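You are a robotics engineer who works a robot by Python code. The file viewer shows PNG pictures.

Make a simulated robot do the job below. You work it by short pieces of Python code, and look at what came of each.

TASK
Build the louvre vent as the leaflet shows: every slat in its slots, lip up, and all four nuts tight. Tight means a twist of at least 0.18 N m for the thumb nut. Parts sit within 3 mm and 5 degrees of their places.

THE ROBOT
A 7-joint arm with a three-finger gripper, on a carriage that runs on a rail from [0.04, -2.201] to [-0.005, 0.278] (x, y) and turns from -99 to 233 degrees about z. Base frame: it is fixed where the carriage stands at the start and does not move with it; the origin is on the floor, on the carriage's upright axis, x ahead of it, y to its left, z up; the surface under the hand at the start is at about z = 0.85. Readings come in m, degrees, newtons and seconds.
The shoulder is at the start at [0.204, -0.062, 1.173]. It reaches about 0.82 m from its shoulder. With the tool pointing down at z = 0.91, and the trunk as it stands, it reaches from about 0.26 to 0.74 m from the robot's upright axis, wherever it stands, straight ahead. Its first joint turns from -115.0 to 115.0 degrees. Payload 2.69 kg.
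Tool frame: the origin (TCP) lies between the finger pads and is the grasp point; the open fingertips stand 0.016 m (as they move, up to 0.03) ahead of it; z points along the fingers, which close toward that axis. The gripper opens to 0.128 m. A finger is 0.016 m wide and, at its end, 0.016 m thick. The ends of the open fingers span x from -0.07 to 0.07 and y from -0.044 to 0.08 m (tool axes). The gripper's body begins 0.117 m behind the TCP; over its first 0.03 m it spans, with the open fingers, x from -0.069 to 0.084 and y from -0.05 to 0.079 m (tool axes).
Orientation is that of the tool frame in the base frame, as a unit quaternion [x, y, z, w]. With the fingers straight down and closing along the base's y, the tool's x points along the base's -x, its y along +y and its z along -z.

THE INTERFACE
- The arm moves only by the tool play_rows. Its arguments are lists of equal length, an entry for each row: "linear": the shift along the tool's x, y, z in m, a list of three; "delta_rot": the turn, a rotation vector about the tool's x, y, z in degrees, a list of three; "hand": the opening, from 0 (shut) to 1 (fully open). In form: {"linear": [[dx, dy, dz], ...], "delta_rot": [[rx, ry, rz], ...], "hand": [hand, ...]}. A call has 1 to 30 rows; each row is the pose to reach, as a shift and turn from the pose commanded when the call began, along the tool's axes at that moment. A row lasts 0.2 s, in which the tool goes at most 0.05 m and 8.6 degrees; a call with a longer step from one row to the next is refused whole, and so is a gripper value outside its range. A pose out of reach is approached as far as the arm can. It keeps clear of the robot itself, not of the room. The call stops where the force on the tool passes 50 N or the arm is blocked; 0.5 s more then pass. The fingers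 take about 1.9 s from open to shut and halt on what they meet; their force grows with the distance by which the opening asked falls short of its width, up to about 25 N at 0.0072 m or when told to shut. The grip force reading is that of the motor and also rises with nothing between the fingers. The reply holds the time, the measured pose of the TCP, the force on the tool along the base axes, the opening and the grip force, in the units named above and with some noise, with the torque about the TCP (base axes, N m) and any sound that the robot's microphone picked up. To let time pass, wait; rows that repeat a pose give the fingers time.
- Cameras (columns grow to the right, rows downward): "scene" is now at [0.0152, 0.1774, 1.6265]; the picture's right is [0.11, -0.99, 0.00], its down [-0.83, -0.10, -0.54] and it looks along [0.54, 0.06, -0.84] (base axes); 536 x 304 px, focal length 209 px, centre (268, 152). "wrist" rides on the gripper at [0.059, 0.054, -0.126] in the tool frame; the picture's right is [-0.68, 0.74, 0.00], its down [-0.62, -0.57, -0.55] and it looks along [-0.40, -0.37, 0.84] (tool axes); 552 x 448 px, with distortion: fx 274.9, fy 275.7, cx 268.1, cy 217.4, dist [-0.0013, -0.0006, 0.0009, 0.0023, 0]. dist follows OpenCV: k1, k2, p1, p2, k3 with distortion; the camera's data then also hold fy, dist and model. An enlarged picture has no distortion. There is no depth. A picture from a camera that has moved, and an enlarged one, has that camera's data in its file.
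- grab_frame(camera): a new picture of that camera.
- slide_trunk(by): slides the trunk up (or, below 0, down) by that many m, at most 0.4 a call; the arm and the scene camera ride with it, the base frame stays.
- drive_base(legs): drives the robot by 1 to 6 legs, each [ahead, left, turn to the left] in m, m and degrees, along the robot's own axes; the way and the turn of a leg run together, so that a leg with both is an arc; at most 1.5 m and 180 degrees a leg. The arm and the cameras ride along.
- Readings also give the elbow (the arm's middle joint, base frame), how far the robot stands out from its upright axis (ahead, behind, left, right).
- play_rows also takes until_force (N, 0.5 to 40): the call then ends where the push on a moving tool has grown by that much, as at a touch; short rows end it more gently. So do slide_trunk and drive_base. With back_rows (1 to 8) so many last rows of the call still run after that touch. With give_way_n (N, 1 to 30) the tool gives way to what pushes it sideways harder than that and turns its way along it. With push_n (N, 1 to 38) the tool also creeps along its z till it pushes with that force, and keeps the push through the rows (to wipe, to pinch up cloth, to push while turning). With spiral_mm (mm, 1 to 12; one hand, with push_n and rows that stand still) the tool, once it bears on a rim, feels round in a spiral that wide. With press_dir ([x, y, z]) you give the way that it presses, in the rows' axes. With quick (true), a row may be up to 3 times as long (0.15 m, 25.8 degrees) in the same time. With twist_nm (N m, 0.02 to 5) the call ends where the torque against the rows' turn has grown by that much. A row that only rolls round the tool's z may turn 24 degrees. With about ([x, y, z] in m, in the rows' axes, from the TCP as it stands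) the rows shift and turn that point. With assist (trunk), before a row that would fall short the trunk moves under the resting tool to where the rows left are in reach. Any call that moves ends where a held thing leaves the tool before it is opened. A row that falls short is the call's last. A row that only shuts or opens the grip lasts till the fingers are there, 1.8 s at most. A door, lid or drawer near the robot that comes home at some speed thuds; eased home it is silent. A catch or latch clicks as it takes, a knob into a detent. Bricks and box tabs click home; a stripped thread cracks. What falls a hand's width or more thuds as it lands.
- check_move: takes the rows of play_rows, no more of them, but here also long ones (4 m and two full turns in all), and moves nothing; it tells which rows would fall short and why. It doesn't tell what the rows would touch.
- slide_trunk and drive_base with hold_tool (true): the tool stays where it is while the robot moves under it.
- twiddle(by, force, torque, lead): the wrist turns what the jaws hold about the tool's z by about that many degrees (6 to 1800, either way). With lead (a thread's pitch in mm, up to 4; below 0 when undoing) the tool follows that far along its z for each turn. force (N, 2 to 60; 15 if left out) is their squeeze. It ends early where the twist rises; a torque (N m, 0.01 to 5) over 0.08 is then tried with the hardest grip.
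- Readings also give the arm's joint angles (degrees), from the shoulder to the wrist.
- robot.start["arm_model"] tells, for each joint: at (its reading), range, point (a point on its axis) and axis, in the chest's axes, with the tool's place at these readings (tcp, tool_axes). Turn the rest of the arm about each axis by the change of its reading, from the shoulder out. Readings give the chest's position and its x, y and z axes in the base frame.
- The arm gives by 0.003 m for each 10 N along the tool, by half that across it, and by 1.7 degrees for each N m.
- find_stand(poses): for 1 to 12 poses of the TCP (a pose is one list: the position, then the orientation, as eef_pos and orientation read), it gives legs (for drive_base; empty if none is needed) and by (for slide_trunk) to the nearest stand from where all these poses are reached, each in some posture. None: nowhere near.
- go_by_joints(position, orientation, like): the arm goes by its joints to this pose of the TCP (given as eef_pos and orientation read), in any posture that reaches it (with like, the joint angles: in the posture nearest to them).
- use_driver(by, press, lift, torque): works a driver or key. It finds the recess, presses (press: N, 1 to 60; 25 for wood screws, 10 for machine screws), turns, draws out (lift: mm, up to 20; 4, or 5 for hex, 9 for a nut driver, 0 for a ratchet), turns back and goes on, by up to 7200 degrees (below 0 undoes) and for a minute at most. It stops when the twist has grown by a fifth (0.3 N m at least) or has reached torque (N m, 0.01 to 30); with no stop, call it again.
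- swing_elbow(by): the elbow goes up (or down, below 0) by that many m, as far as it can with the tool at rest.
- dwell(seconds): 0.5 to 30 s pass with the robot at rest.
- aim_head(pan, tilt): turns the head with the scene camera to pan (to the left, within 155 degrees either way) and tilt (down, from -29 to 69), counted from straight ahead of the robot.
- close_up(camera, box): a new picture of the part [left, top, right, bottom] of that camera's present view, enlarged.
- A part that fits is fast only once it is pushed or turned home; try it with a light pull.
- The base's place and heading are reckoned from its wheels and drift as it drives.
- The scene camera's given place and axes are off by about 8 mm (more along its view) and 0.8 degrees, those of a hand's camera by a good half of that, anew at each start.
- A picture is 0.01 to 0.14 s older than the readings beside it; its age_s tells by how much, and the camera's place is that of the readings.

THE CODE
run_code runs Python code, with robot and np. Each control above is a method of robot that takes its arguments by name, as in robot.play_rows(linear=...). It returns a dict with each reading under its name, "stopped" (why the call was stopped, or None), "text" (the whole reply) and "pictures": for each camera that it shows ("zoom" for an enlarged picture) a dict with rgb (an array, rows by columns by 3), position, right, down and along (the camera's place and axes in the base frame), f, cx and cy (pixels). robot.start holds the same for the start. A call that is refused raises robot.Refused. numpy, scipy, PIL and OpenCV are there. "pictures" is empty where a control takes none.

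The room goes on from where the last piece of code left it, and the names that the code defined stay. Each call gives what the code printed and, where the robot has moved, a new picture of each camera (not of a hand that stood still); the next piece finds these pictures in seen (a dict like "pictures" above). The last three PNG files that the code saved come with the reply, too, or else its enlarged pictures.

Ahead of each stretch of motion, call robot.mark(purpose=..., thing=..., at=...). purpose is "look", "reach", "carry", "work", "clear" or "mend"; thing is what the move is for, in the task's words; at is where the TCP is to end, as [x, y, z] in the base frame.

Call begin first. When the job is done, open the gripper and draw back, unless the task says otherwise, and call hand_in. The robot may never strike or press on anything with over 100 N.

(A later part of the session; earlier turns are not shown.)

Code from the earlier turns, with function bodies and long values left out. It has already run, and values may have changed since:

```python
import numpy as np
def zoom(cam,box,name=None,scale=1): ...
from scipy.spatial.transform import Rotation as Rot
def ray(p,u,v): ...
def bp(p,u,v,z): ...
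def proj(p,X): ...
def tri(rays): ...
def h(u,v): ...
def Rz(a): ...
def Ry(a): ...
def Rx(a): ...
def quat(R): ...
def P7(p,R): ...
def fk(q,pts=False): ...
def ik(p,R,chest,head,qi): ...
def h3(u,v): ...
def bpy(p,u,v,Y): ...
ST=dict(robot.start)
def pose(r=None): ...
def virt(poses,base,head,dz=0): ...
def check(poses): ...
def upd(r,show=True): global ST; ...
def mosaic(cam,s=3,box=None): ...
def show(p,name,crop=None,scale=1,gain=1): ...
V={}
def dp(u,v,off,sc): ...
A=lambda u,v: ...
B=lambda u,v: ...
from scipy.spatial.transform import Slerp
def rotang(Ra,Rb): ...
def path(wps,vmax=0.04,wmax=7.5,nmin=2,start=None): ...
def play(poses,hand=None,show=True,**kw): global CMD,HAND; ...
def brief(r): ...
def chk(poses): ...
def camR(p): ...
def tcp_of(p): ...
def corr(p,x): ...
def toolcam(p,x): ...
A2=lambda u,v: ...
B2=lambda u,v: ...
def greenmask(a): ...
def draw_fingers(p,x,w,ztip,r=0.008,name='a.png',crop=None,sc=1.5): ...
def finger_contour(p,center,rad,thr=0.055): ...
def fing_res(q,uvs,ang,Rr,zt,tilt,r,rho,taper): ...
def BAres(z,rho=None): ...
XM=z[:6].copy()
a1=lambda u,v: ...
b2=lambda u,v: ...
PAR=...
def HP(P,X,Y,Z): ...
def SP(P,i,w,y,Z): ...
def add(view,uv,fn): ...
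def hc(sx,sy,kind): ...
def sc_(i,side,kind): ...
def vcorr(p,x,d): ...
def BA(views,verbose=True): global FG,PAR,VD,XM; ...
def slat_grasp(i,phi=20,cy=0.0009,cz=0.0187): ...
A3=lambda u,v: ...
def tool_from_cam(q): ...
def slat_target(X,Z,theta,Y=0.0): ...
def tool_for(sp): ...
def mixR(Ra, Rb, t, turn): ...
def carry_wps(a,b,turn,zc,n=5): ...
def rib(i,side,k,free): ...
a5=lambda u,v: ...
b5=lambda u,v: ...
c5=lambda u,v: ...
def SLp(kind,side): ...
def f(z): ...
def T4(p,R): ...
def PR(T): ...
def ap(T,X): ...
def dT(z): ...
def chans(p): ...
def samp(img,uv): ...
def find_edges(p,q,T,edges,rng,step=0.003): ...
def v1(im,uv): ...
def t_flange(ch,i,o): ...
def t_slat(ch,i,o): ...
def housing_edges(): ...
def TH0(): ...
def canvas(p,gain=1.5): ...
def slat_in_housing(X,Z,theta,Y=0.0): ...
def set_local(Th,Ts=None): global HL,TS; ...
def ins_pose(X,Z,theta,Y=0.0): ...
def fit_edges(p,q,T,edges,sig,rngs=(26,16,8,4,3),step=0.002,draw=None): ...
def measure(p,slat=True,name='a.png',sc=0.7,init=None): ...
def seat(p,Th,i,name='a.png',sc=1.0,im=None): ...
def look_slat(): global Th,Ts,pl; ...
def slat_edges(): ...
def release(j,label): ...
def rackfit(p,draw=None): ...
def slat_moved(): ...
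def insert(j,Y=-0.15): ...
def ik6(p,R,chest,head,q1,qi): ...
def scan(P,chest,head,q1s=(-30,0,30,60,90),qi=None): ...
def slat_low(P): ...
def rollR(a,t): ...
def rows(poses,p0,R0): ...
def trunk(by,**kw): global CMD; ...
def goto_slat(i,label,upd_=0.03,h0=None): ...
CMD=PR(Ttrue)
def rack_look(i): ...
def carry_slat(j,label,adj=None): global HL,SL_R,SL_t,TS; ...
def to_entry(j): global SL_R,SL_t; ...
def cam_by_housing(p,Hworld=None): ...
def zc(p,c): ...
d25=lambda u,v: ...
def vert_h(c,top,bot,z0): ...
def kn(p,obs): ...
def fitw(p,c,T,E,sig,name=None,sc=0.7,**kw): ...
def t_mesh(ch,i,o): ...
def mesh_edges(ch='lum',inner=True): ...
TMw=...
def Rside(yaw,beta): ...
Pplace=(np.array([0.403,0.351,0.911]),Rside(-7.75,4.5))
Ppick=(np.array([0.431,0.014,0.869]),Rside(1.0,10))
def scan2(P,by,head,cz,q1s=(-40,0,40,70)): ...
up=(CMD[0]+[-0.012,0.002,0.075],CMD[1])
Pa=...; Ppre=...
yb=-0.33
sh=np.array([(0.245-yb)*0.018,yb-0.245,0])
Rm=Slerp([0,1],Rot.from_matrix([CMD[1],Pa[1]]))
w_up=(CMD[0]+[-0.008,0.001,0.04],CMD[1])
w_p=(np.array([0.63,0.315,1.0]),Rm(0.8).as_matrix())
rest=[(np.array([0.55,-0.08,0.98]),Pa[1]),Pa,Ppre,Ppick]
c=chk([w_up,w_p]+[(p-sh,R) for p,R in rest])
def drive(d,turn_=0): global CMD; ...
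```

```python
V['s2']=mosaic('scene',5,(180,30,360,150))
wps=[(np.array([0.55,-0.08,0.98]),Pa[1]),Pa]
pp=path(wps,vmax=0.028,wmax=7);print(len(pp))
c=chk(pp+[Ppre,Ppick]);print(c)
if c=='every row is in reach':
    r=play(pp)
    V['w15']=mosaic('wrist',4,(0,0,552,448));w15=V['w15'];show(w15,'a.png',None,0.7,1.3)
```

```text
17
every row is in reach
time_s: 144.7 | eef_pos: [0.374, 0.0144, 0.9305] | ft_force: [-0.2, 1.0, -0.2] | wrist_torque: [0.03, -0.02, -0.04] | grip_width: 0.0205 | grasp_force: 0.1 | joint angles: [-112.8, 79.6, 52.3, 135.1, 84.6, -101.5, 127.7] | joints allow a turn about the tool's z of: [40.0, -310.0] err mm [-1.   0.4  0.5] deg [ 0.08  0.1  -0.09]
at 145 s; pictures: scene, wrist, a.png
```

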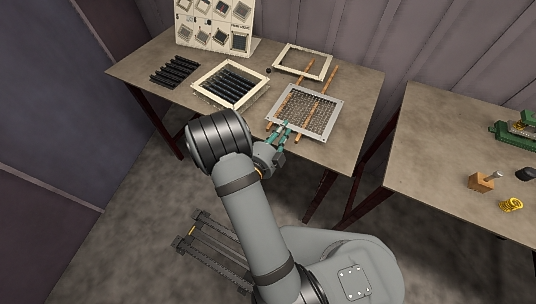

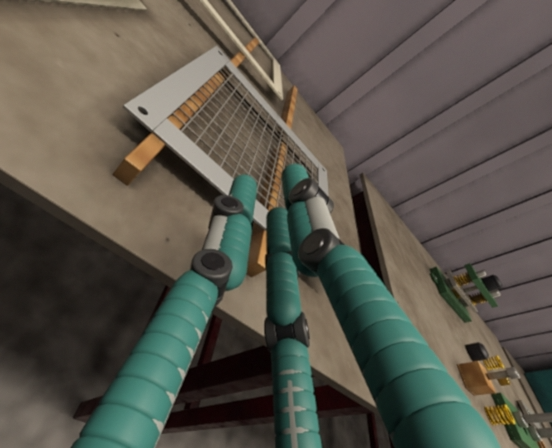

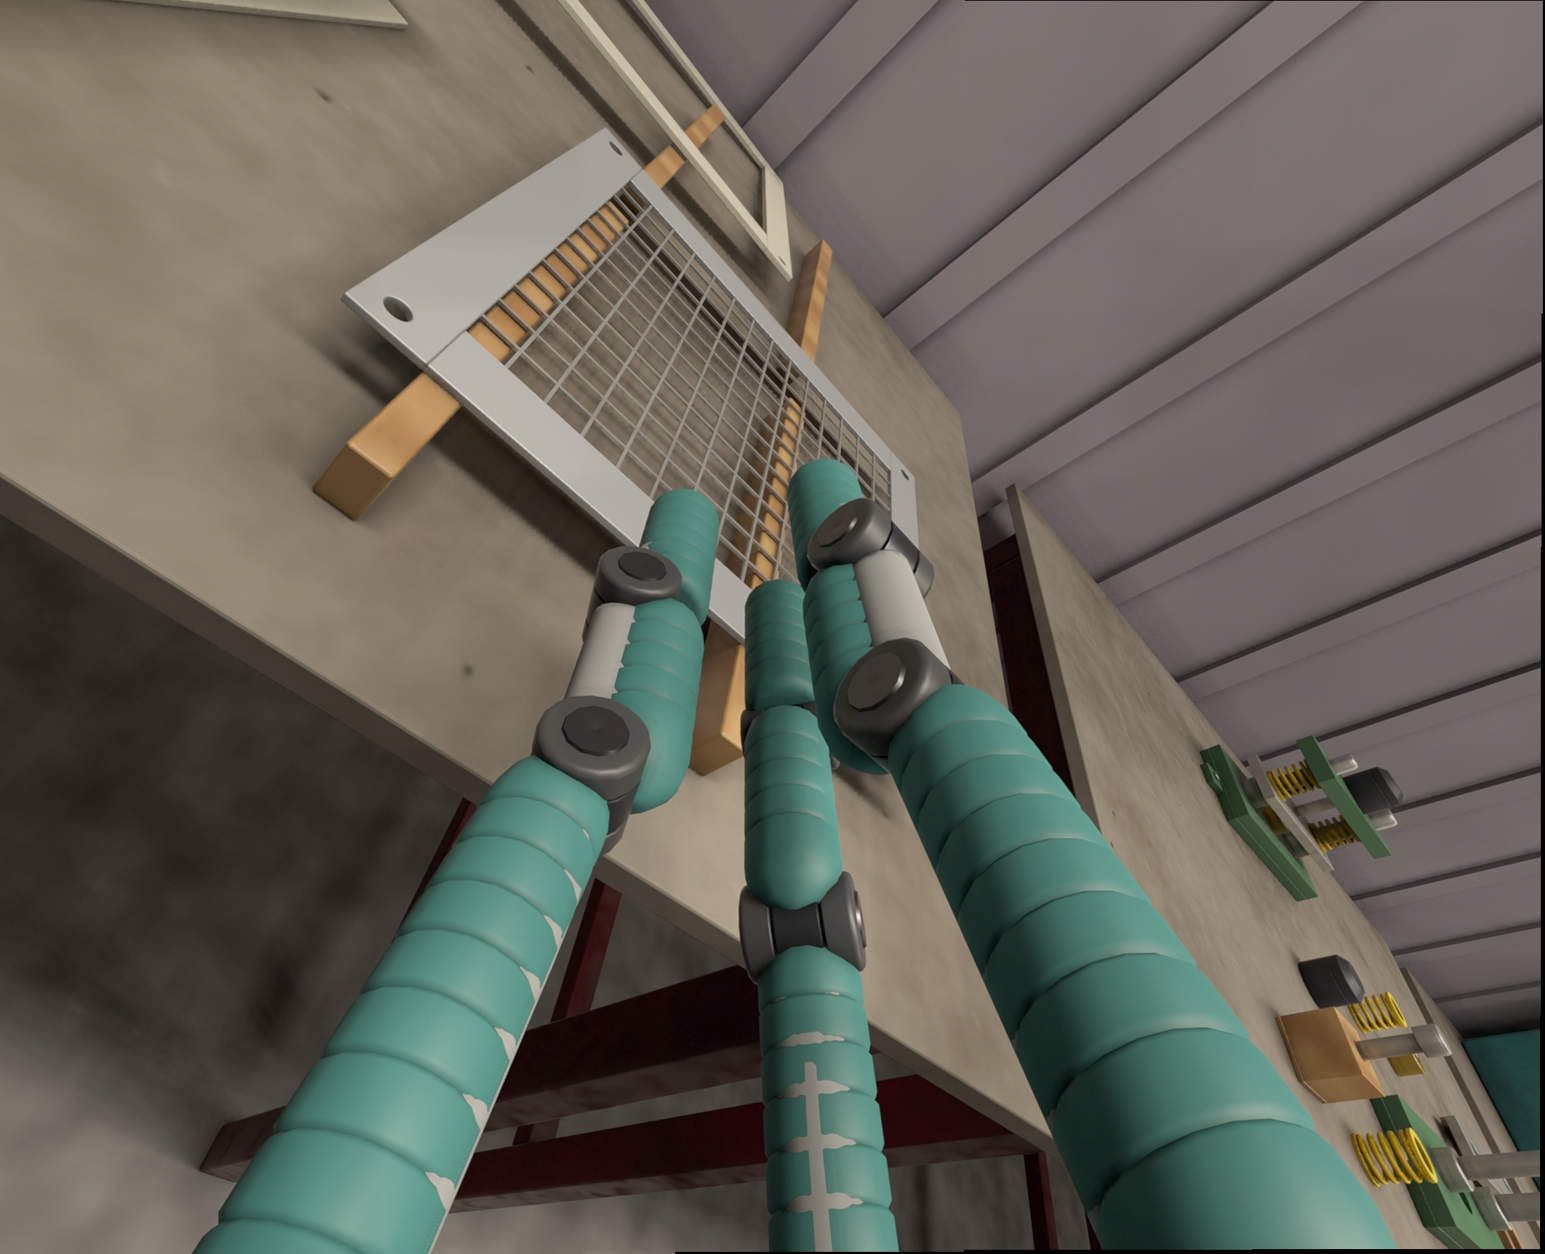

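```python
import inspect
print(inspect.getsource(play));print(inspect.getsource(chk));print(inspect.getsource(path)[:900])
w15=V['w15'];q=toolcam(w15,XM)
Tc=T4(*CMD)
im=canvas(w15)
Tm,z,info=fit_edges(w15,q,np.linalg.inv(Tc)@TMw,mesh_edges(),[.005,.005,.002,.005,.005,.02],draw=im)
print(z[:3]*1000,np.degrees(z[3:]),info)
TM2=Tc@Tm;print(TM2)
show(im,'a.png',None,0.7);show(w15,'b.png',None,0.7)
```

```text
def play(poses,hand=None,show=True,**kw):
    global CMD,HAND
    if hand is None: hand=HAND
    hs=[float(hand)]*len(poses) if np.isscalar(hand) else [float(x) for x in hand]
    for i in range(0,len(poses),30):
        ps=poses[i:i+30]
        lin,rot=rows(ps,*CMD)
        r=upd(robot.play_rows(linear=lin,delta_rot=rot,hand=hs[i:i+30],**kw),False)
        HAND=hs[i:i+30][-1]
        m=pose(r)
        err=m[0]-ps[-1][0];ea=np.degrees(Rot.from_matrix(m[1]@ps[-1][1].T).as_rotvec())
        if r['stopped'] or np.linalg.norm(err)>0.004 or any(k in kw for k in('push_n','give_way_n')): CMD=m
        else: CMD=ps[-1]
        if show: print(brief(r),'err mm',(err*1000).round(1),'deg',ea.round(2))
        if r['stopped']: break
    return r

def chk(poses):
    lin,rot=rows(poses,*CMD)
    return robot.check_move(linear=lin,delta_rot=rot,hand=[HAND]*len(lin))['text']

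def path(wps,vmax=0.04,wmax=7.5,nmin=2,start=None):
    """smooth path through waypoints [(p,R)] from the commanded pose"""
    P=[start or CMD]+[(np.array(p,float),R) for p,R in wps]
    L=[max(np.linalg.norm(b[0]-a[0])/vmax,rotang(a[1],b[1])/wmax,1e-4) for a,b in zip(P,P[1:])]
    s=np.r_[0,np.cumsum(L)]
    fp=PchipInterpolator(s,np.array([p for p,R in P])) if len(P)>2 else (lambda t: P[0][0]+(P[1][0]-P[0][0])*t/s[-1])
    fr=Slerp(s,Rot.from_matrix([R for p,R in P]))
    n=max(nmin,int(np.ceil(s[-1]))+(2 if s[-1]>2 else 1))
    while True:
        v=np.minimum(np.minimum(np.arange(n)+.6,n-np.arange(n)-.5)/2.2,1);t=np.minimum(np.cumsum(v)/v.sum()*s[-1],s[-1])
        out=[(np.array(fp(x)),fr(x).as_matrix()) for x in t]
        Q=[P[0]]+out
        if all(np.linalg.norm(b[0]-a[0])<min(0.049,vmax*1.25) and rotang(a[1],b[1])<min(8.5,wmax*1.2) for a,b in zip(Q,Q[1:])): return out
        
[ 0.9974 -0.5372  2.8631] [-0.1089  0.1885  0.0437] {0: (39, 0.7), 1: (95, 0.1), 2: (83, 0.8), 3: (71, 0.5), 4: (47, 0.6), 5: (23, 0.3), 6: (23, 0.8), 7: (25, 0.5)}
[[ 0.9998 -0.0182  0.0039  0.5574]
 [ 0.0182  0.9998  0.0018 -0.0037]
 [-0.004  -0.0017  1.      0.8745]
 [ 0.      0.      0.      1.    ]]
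at 145 s; pictures: a.png, b.png
```

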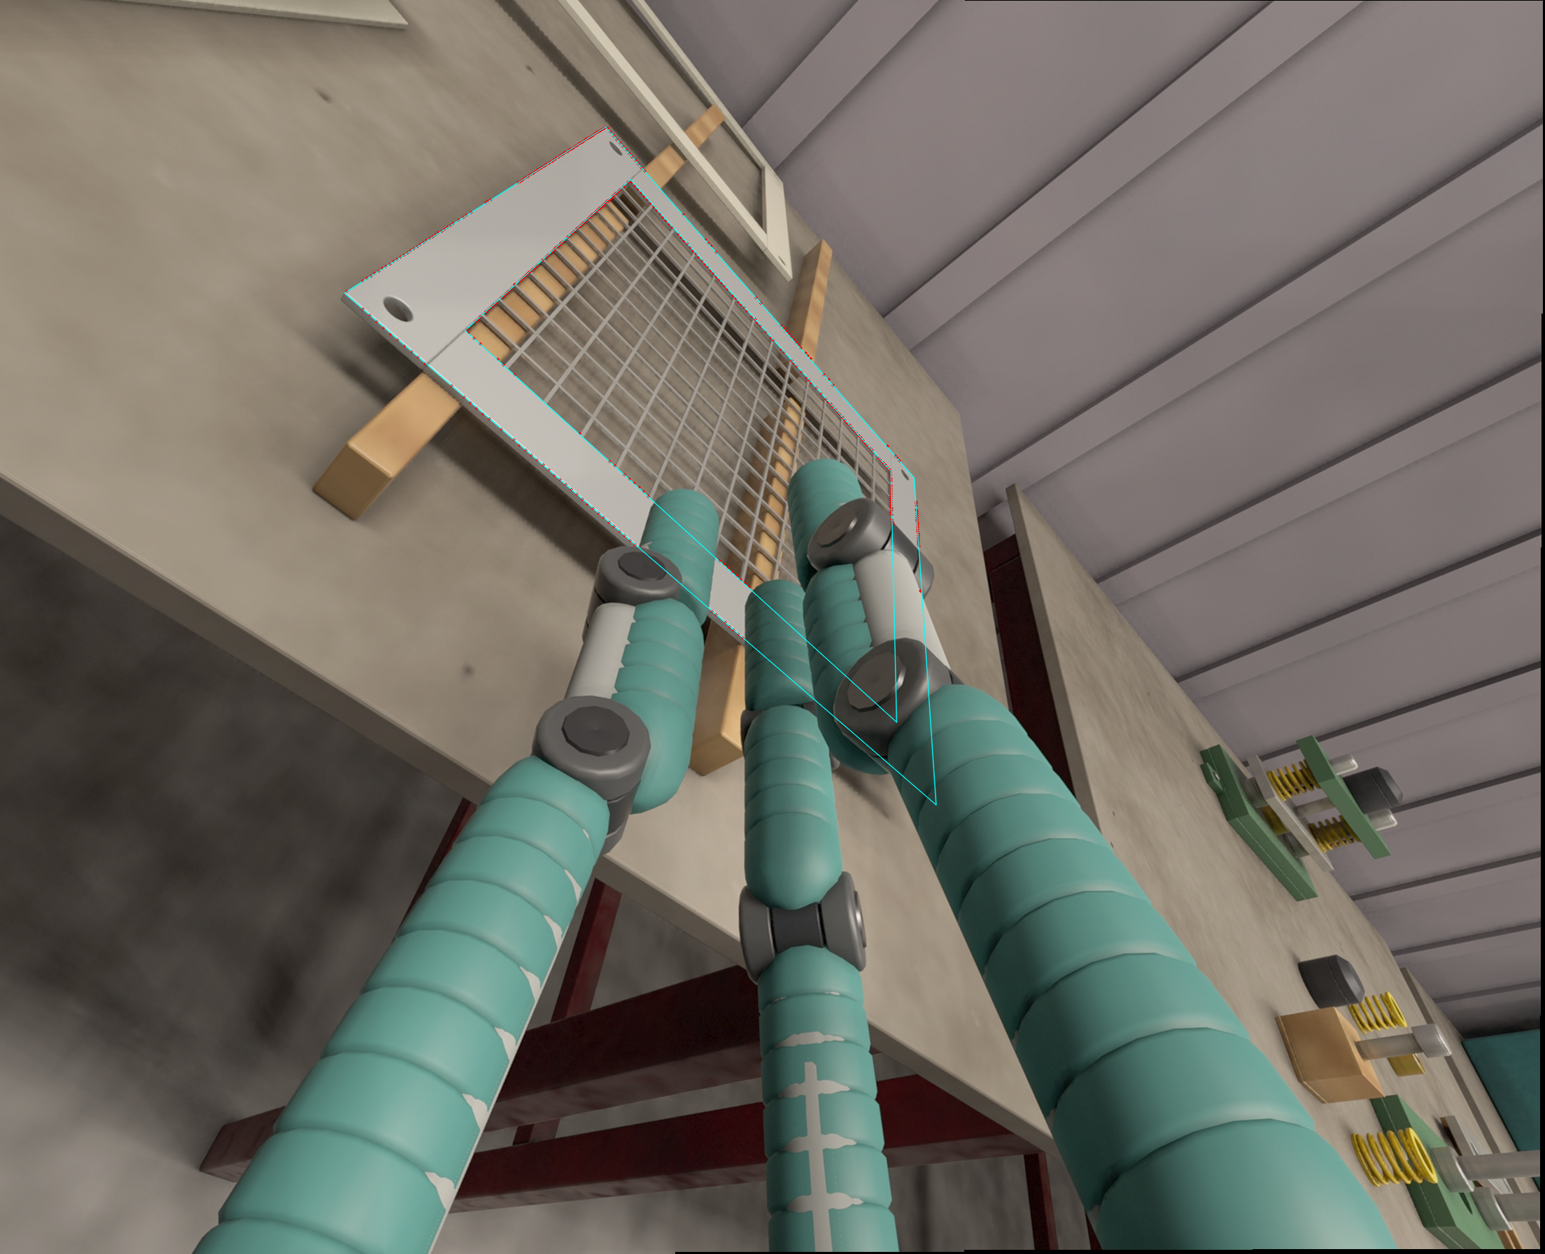

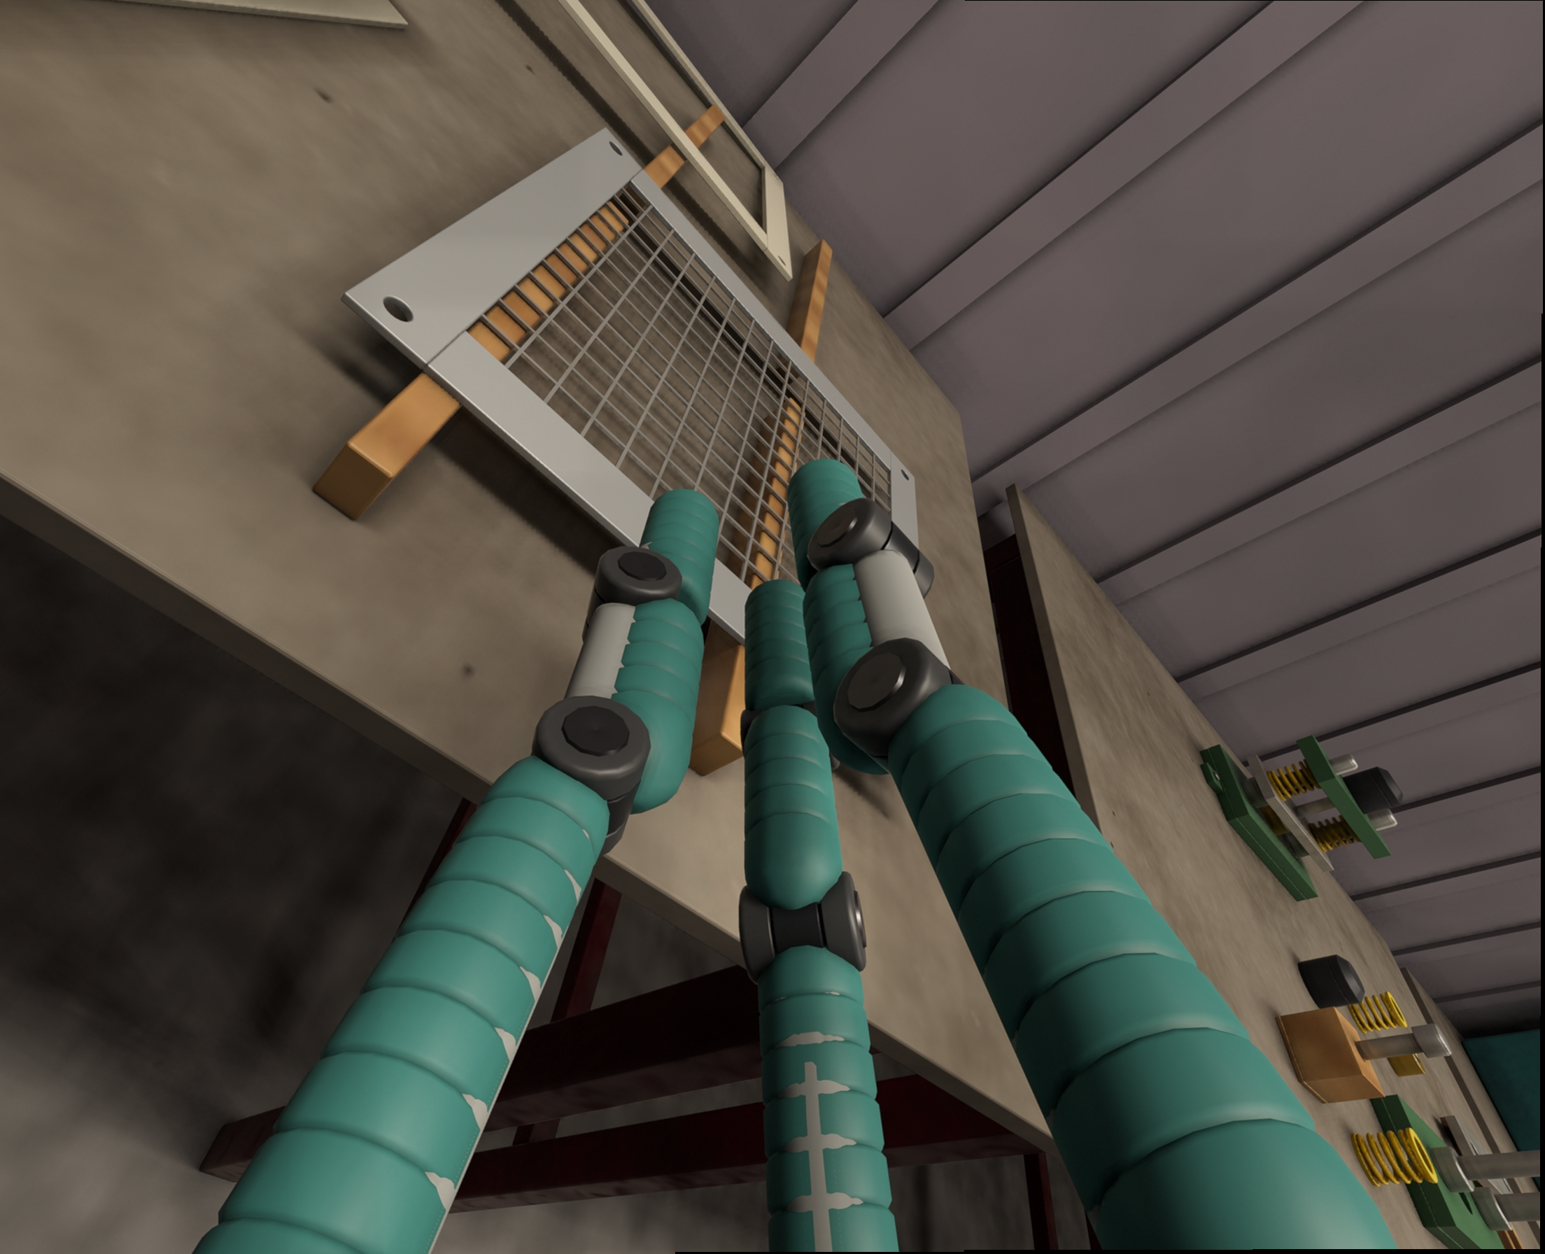

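```python
print(pose()[0]-CMD[0], np.degrees(Rot.from_matrix(pose()[1]@CMD[1].T).as_rotvec()))
tp,tR=tcp_of(w15);print(tp-CMD[0],np.degrees(Rot.from_matrix(tR@CMD[1].T).as_rotvec()))
show(w15,'a.png',(400,380,800,780),3)
show(w15,'b.png',(920,820,1220,1160),3)
```

```text
[-0.001   0.0004  0.0005] [ 0.079   0.099  -0.0867]
[-0.0021  0.0003 -0.0012] [ 0.1878  0.0752 -0.0678]
at 145 s; pictures: a.png, b.png
```

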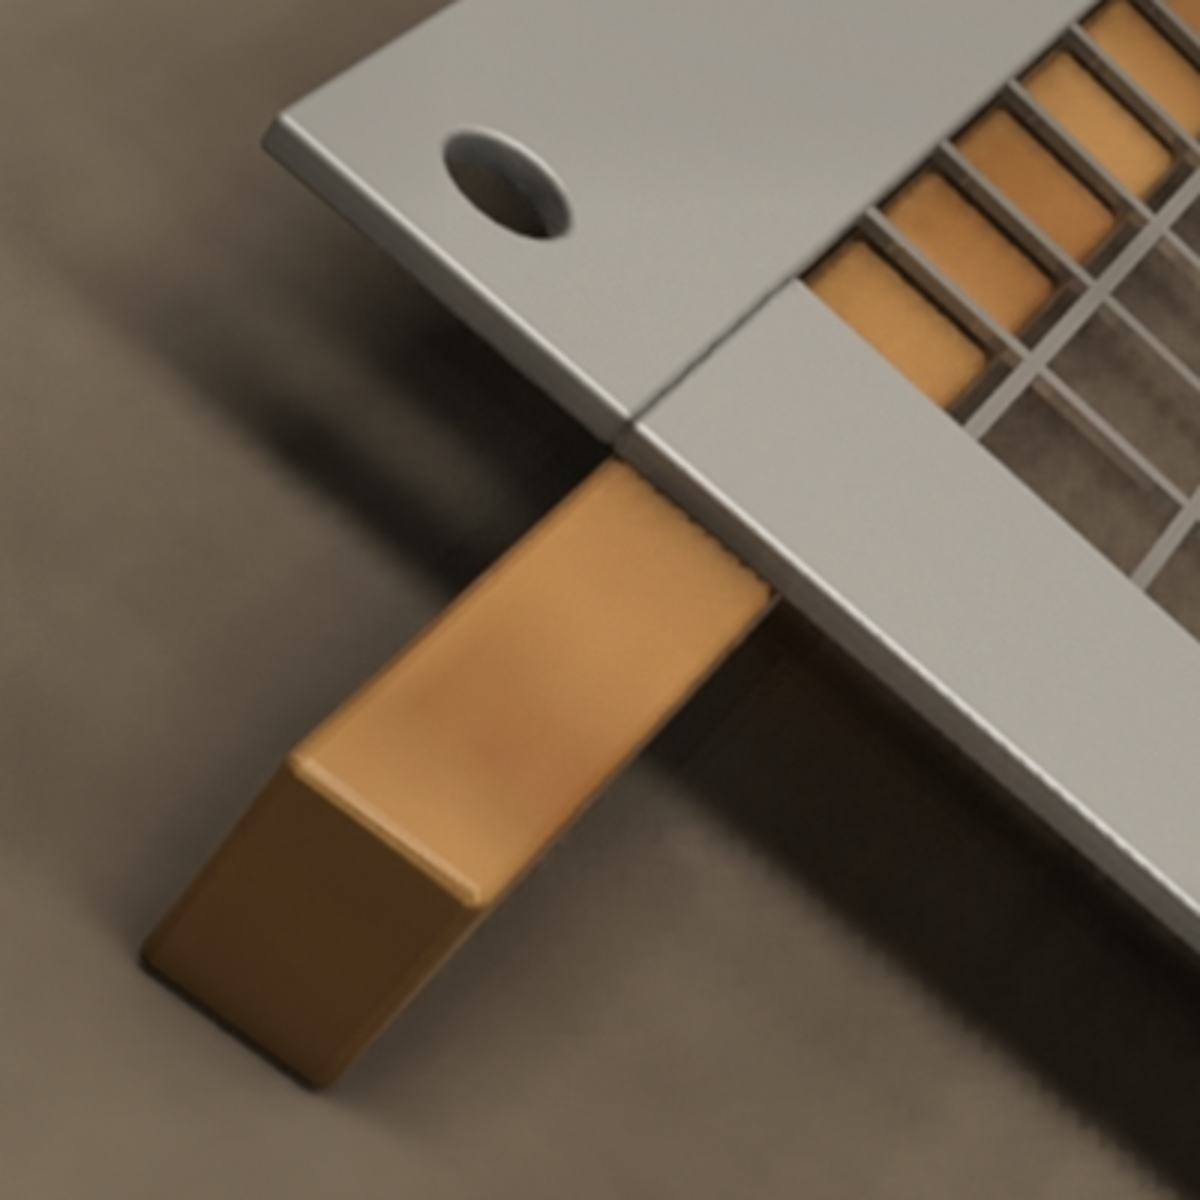

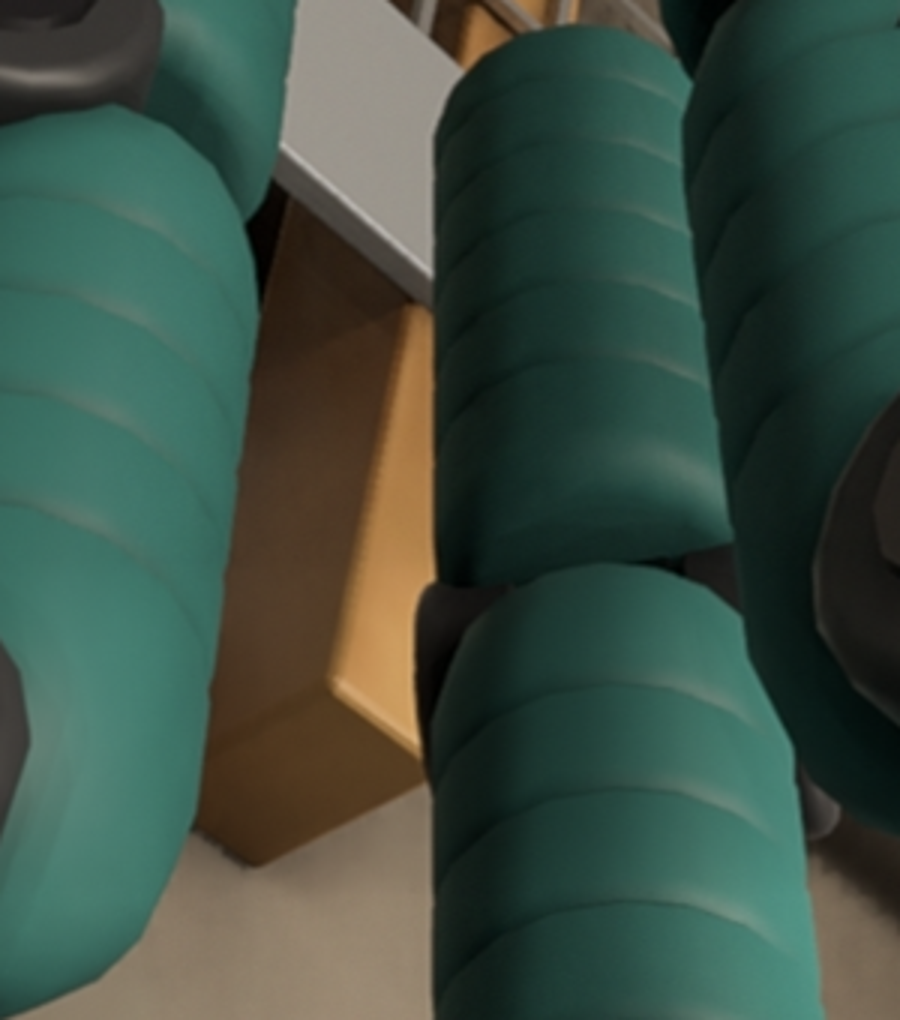

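```python
c=dict(q);R_=CMD[1]@camR(q);c['position']=ap(Tc,q['position']);c['right'],c['down'],c['along']=R_.T
def vert(c,top,uv):
    o,d=ray(c,*uv);t=((top[:2]-o[:2])@d[:2])/(d[:2]@d[:2]);P=o+t*d;return P
ztop=ap(TM2,[-0.118,0.1,0])[2];print(ztop)
A=bp(c,*dp(283,117,(400,380),3),ztop);print('corner',A,vert(c,A,dp(262,148,(400,380),3)))
for zt in (ztop-0.0027,):
    for t_,b_ in [((291,757),(141,963)),((482,905),(320,1090))]:
        A=bp(c,*dp(*t_,(400,380),3),zt);print(A,vert(c,A,dp(*b_,(400,380),3)))
    A=bp(c,*dp(333,683,(920,820),3),zt);print(A,vert(c,A,dp(250,866,(920,820),3)))
    print(bp(c,*dp(410,306,(920,820),3),zt))
# hole size
H=[bp(c,*dp(u,v,(400,380),3),ztop) for u,v in[(443,150),(465,126),(520,145),(560,185),(573,215),(548,239),(500,222),(460,185)]]
H=np.array(H);from numpy.linalg import lstsq
s=lstsq(np.c_[2*H[:,:2],np.ones(len(H))],(H[:,:2]**2).sum(1),rcond=None)[0];print(s[:2],2*np.sqrt(s[2]+s[0]**2+s[1]**2),ap(np.linalg.inv(TM2),[s[0],s[1],ztop]))
```

```text
0.8747557686732499
corner [0.4372 0.117  0.8748] [0.4372 0.117  0.8721]
[0.4    0.0924 0.8721] [0.4001 0.092  0.8529]
[0.4003 0.0811 0.8721] [0.4003 0.0811 0.8532]
[ 0.4025 -0.0261  0.8721] [ 0.3974 -0.0326  0.8589]
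[ 0.4391 -0.0254  0.8721]
[0.4473 0.1078] 0.00786704788336785 [-0.1081  0.1134  0.0001]
at 145 s; pictures: none, as the robot has not moved
```

```python
Rm=Rside(1,10.5)
robot.mark(purpose='reach',thing='mesh',at=[0.430,0.015,0.874])
print(chk([(np.array([0.398,0.015,0.882]),Rm),(np.array([0.402,0.015,0.873]),Rm),(np.array([0.432,0.015,0.873]),Rm)]))
r=play(path([((0.396,0.015,0.881),Rm)],vmax=0.03),hand=0.15)
r=play([(np.array([0.399,0.015,0.878]),Rm),(np.array([0.401,0.015,0.876]),Rm)],hand=0.15,until_force=3)
w16=V['w16']=mosaic('wrist',4)
q=toolcam(w16,XM);Tc=T4(*CMD);im=canvas(w16)
Tm,z,info=fit_edges(w16,q,np.linalg.inv(Tc)@TM2,mesh_edges(),[.005,.005,.002,.005,.005,.02],draw=im,rngs=(12,8,4,3))
print(z[:3]*1000,np.degrees(z[3:]),info);print(Tc@Tm)
show(im,'a.png',None,0.7)
```

```text
every row is in reach
time_s: 145.9 | eef_pos: [0.3934, 0.0138, 0.8801] | ft_force: [-0.6, -0.1, 0.1] | wrist_torque: [0.0, 0.01, 0.03] | grip_width: 0.0196 | grasp_force: 0.1 | joint angles: [-104.2, 73.5, 64.7, 131.0, 85.3, -108.7, 137.1] | joints allow a turn about the tool's z of: [40.0, -330.0] err mm [-2.6 -1.2 -0.9] deg [-0.03 -0.06 -0.08]
time_s: 146.8 | eef_pos: [0.3993, 0.0139, 0.8763] | ft_force: [-0.8, 0.2, 0.3] | wrist_torque: [0.02, 0.01, -0.01] | grip_width: 0.0196 | grasp_force: 0.1 | joint angles: [-102.2, 72.2, 66.8, 130.2, 85.4, -110.1, 138.7] | joints allow a turn about the tool's z of: [40.0, -330.0] err mm [-1.7 -1.1  0.3] deg [ 0.09 -0.06  0.03]
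[ 0.5049  0.4944 -0.8929] [0.1552 0.0981 0.0335] {0: (89, 0.7), 1: (62, 0.4), 2: (89, 1.0), 3: (29, 0.6), 4: (23, 0.5), 5: (50, 0.4), 6: (46, 1.2), 7: (63, 0.7)}
[[ 0.9998 -0.0187  0.0057  0.5579]
 [ 0.0187  0.9998 -0.0009 -0.0032]
 [-0.0057  0.001   1.      0.8736]
 [ 0.      0.      0.      1.    ]]
at 147 s; pictures: scene, wrist, a.png
```

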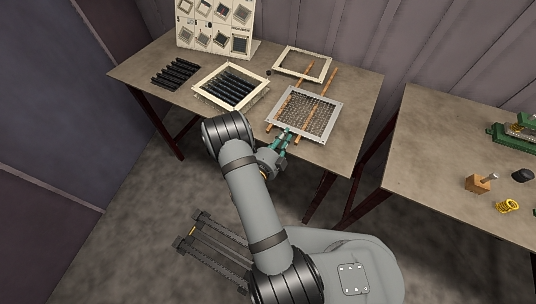

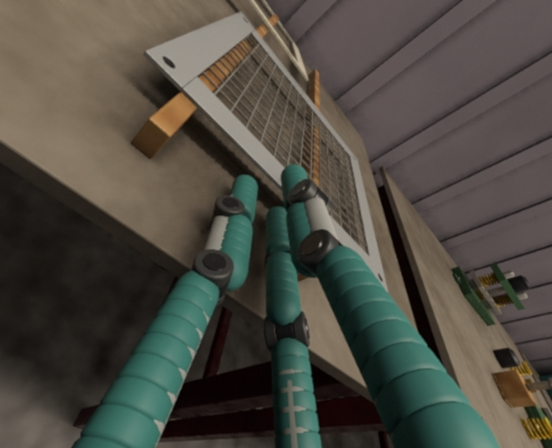

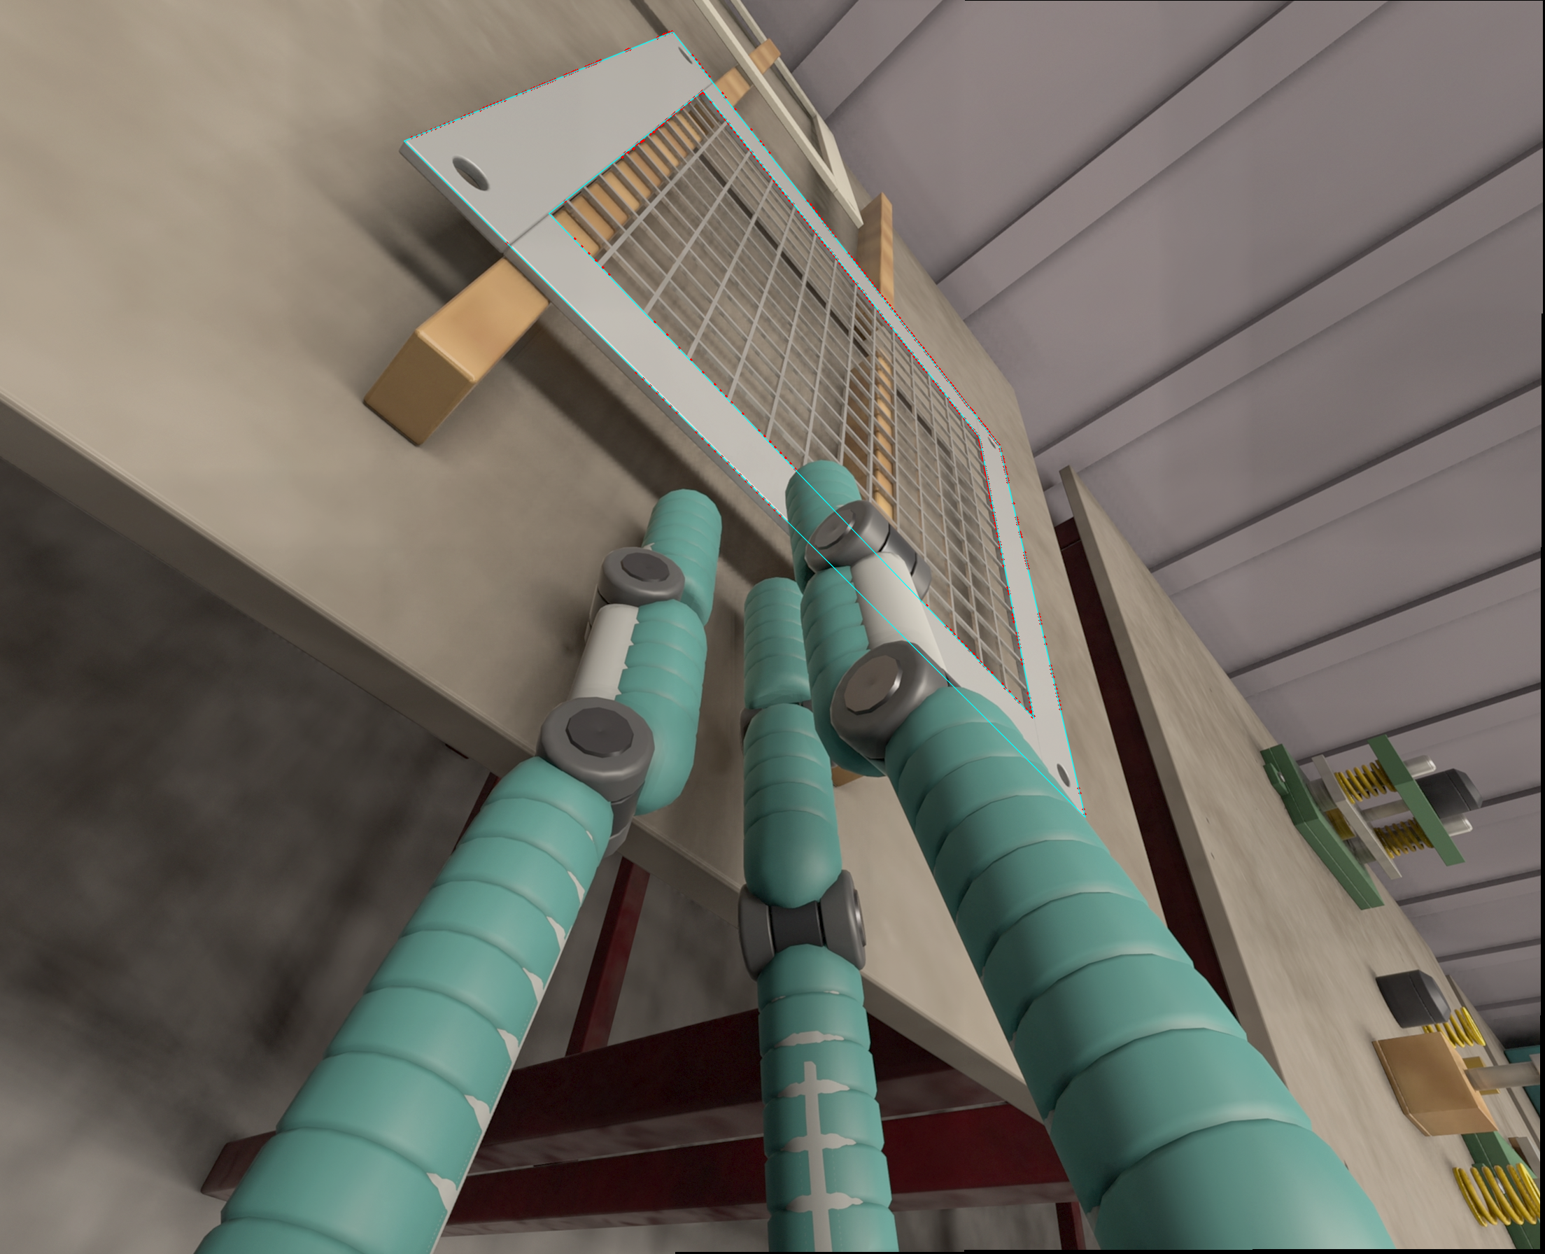

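```python
wp=[(np.array(p),Rm) for p in [(0.405,0.015,0.8750),(0.410,0.015,0.8744),(0.415,0.015,0.8742),(0.420,0.015,0.8740),(0.425,0.015,0.8740),(0.429,0.015,0.8740),(0.4315,0.015,0.8740)]]
r=play(wp,hand=0.15,until_force=3)
print(r['stopped'])
w17=V['w17']=mosaic('wrist',4)
q=toolcam(w17,XM);TM3=Tc@Tm;Tc=T4(*CMD);im=canvas(w17)
Tm,z,info=fit_edges(w17,q,np.linalg.inv(Tc)@TM3,mesh_edges(),[.005,.005,.002,.005,.005,.02],draw=im,rngs=(20,12,8,4,3))
print(z[:3]*1000,np.degrees(z[3:]),info);print(Tc@Tm);print('near edge in tool',ap(Tm,[-PAR['ha'],0.018,0]))
show(im,'a.png',None,0.7)
```

```text
time_s: 148.6 | eef_pos: [0.4286, 0.0147, 0.8751] | ft_force: [-0.7, -0.9, -0.6] | wrist_torque: [0.02, -0.03, 0.04] | grip_width: 0.0196 | grasp_force: 0.8 | joint angles: [-97.7, 72.0, 66.6, 128.6, 80.8, -109.5, 136.1] | joints allow a turn about the tool's z of: [40.0, -330.0] err mm [-2.9 -0.3  1.1] deg [ 0.03  0.   -0.02]
None
[ 4.6906  0.1317 -0.5325] [0.132  0.3434 0.0854] {0: (87, 0.8), 1: (89, 0.1), 2: (78, 1.1), 3: (23, 0.0), 4: (17, 0.7), 5: (107, 0.5), 6: (23, 1.0), 7: (55, 0.7)}
[[ 0.9997 -0.0202  0.0117  0.5626]
 [ 0.0203  0.9998 -0.0031 -0.003 ]
 [-0.0117  0.0033  0.9999  0.873 ]
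 [ 0.      0.      0.      1.    ]]
near edge in tool [-0.0026  0.0027  0.0121]
at 149 s; pictures: scene, wrist, a.png
```

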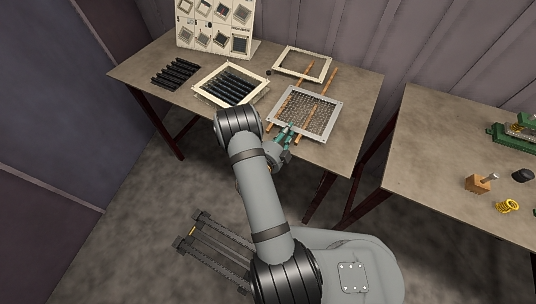

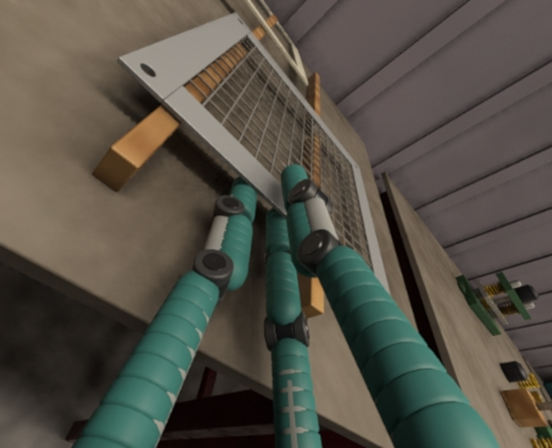

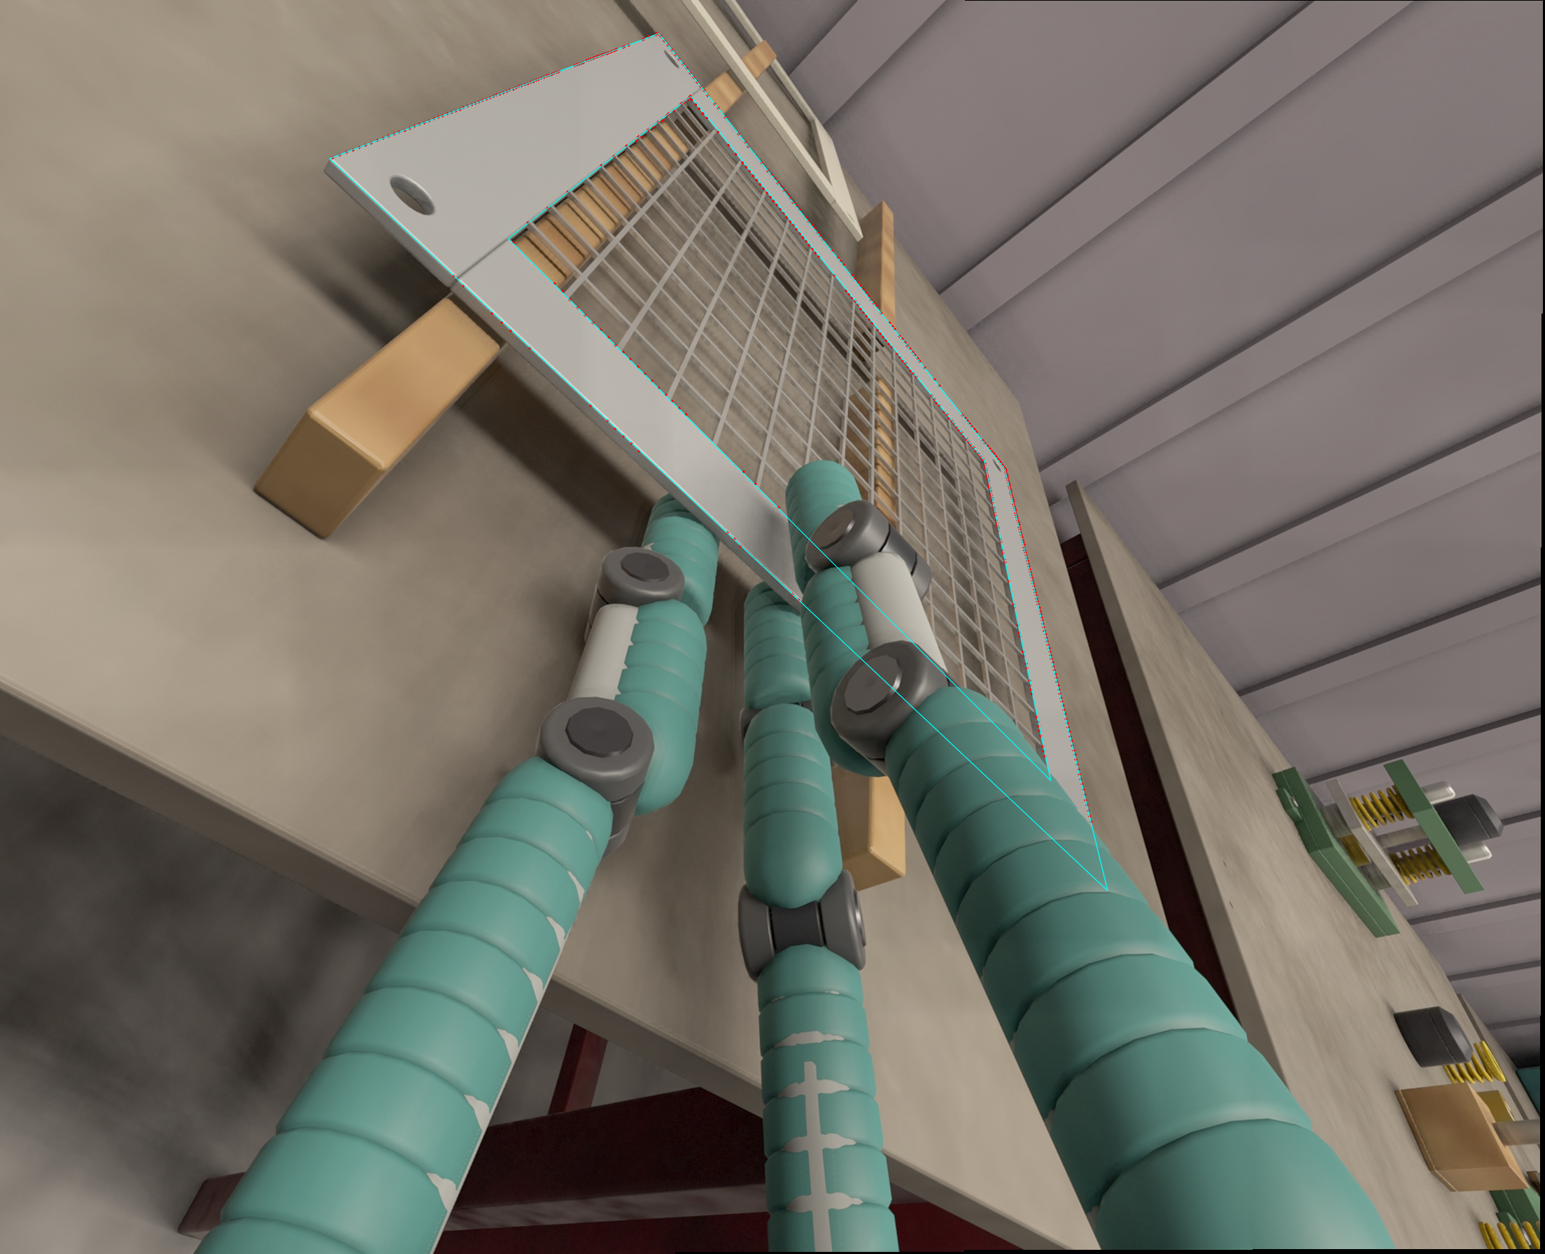

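```python
rail=np.array([-0.045,2.479,0]);rail/=np.linalg.norm(rail)
for d in (0.31,0.33,0.35):
    ps=[(np.array([0.4315,0.015,0.90]),Rside(1,5)),(np.array([0.43,0.015,0.98]),Rside(1,2)),(np.array([0.403,0.351,0.94])-d*rail,Rside(-7.75,2)),(np.array([0.403,0.351,0.911])-d*rail,Rside(-7.75,4.5)),(np.array([0.37,0.355,0.911])-d*rail,Rside(-7.75,4.5))]
    print(d,chk(ps))
```

```text
0.31 every row is in reach
0.33 every row is in reach
0.35 every row is in reach
at 149 s; pictures: scene, wrist
```

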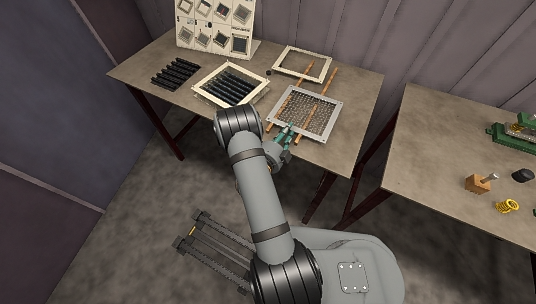

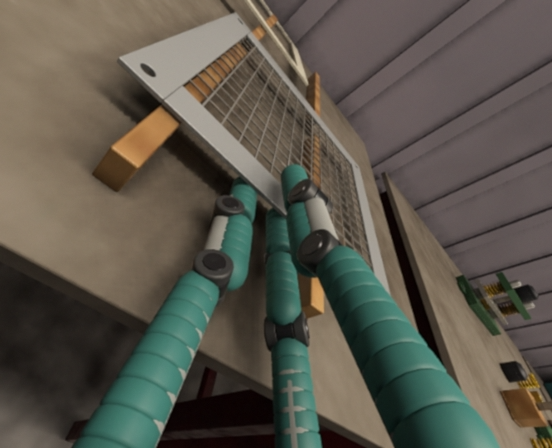

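```python
r=play([CMD],hand=0.0)
robot.mark(purpose='carry',thing='mesh',at=[0.403,0.351,0.912])
r=play(path([((0.4315,0.015,0.893),Rside(1,5.5)),((0.4315,0.015,0.915),Rside(1,2))],vmax=0.008,wmax=2),hand=0.0)
w18=V['w18']=mosaic('wrist',4)
q=toolcam(w18,XM);Tc=T4(*CMD);im=canvas(w18)
# guess: mesh parallel to the pads, near edge at tool z=12 mm
Rg=np.array([[0,1,0],[0,0,1],[1,0,0.]]);Tg=T4(np.array([-0.0206,0.0044,0.012+PAR['ha']]),Rg)
show(w18,'b.png',None,0.7)
```

```text
time_s: 149.5 | eef_pos: [0.4296, 0.0144, 0.8754] | ft_force: [0.6, 0.1, 0.8] | mean force: [0.03, -0.12, -0.1] | wrist_torque: [0.0, -0.42, -0.03] | grip_width: 0.0119 | grasp_force: 25.2 | joint angles: [-98.0, 72.4, 67.1, 127.9, 81.4, -110.4, 136.6] | joints allow a turn about the tool's z of: [40.0, -330.0] err mm [-1.9 -0.6  1.4] deg [-0.02 -0.74 -0.08]
time_s: 151.4 | eef_pos: [0.4304, 0.0141, 0.9156] | ft_force: [0.1, -0.4, -2.5] | wrist_torque: [0.04, 0.24, -0.01] | grip_width: 0.0094 | grasp_force: 24.4 | joint angles: [-103.0, 77.7, 66.4, 126.1, 86.7, -119.1, 139.5] | joints allow a turn about the tool's z of: [40.0, -340.0] err mm [-1.1 -0.9  0.6] deg [0.13 0.18 0.14]
at 151 s; pictures: scene, wrist, b.png
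```

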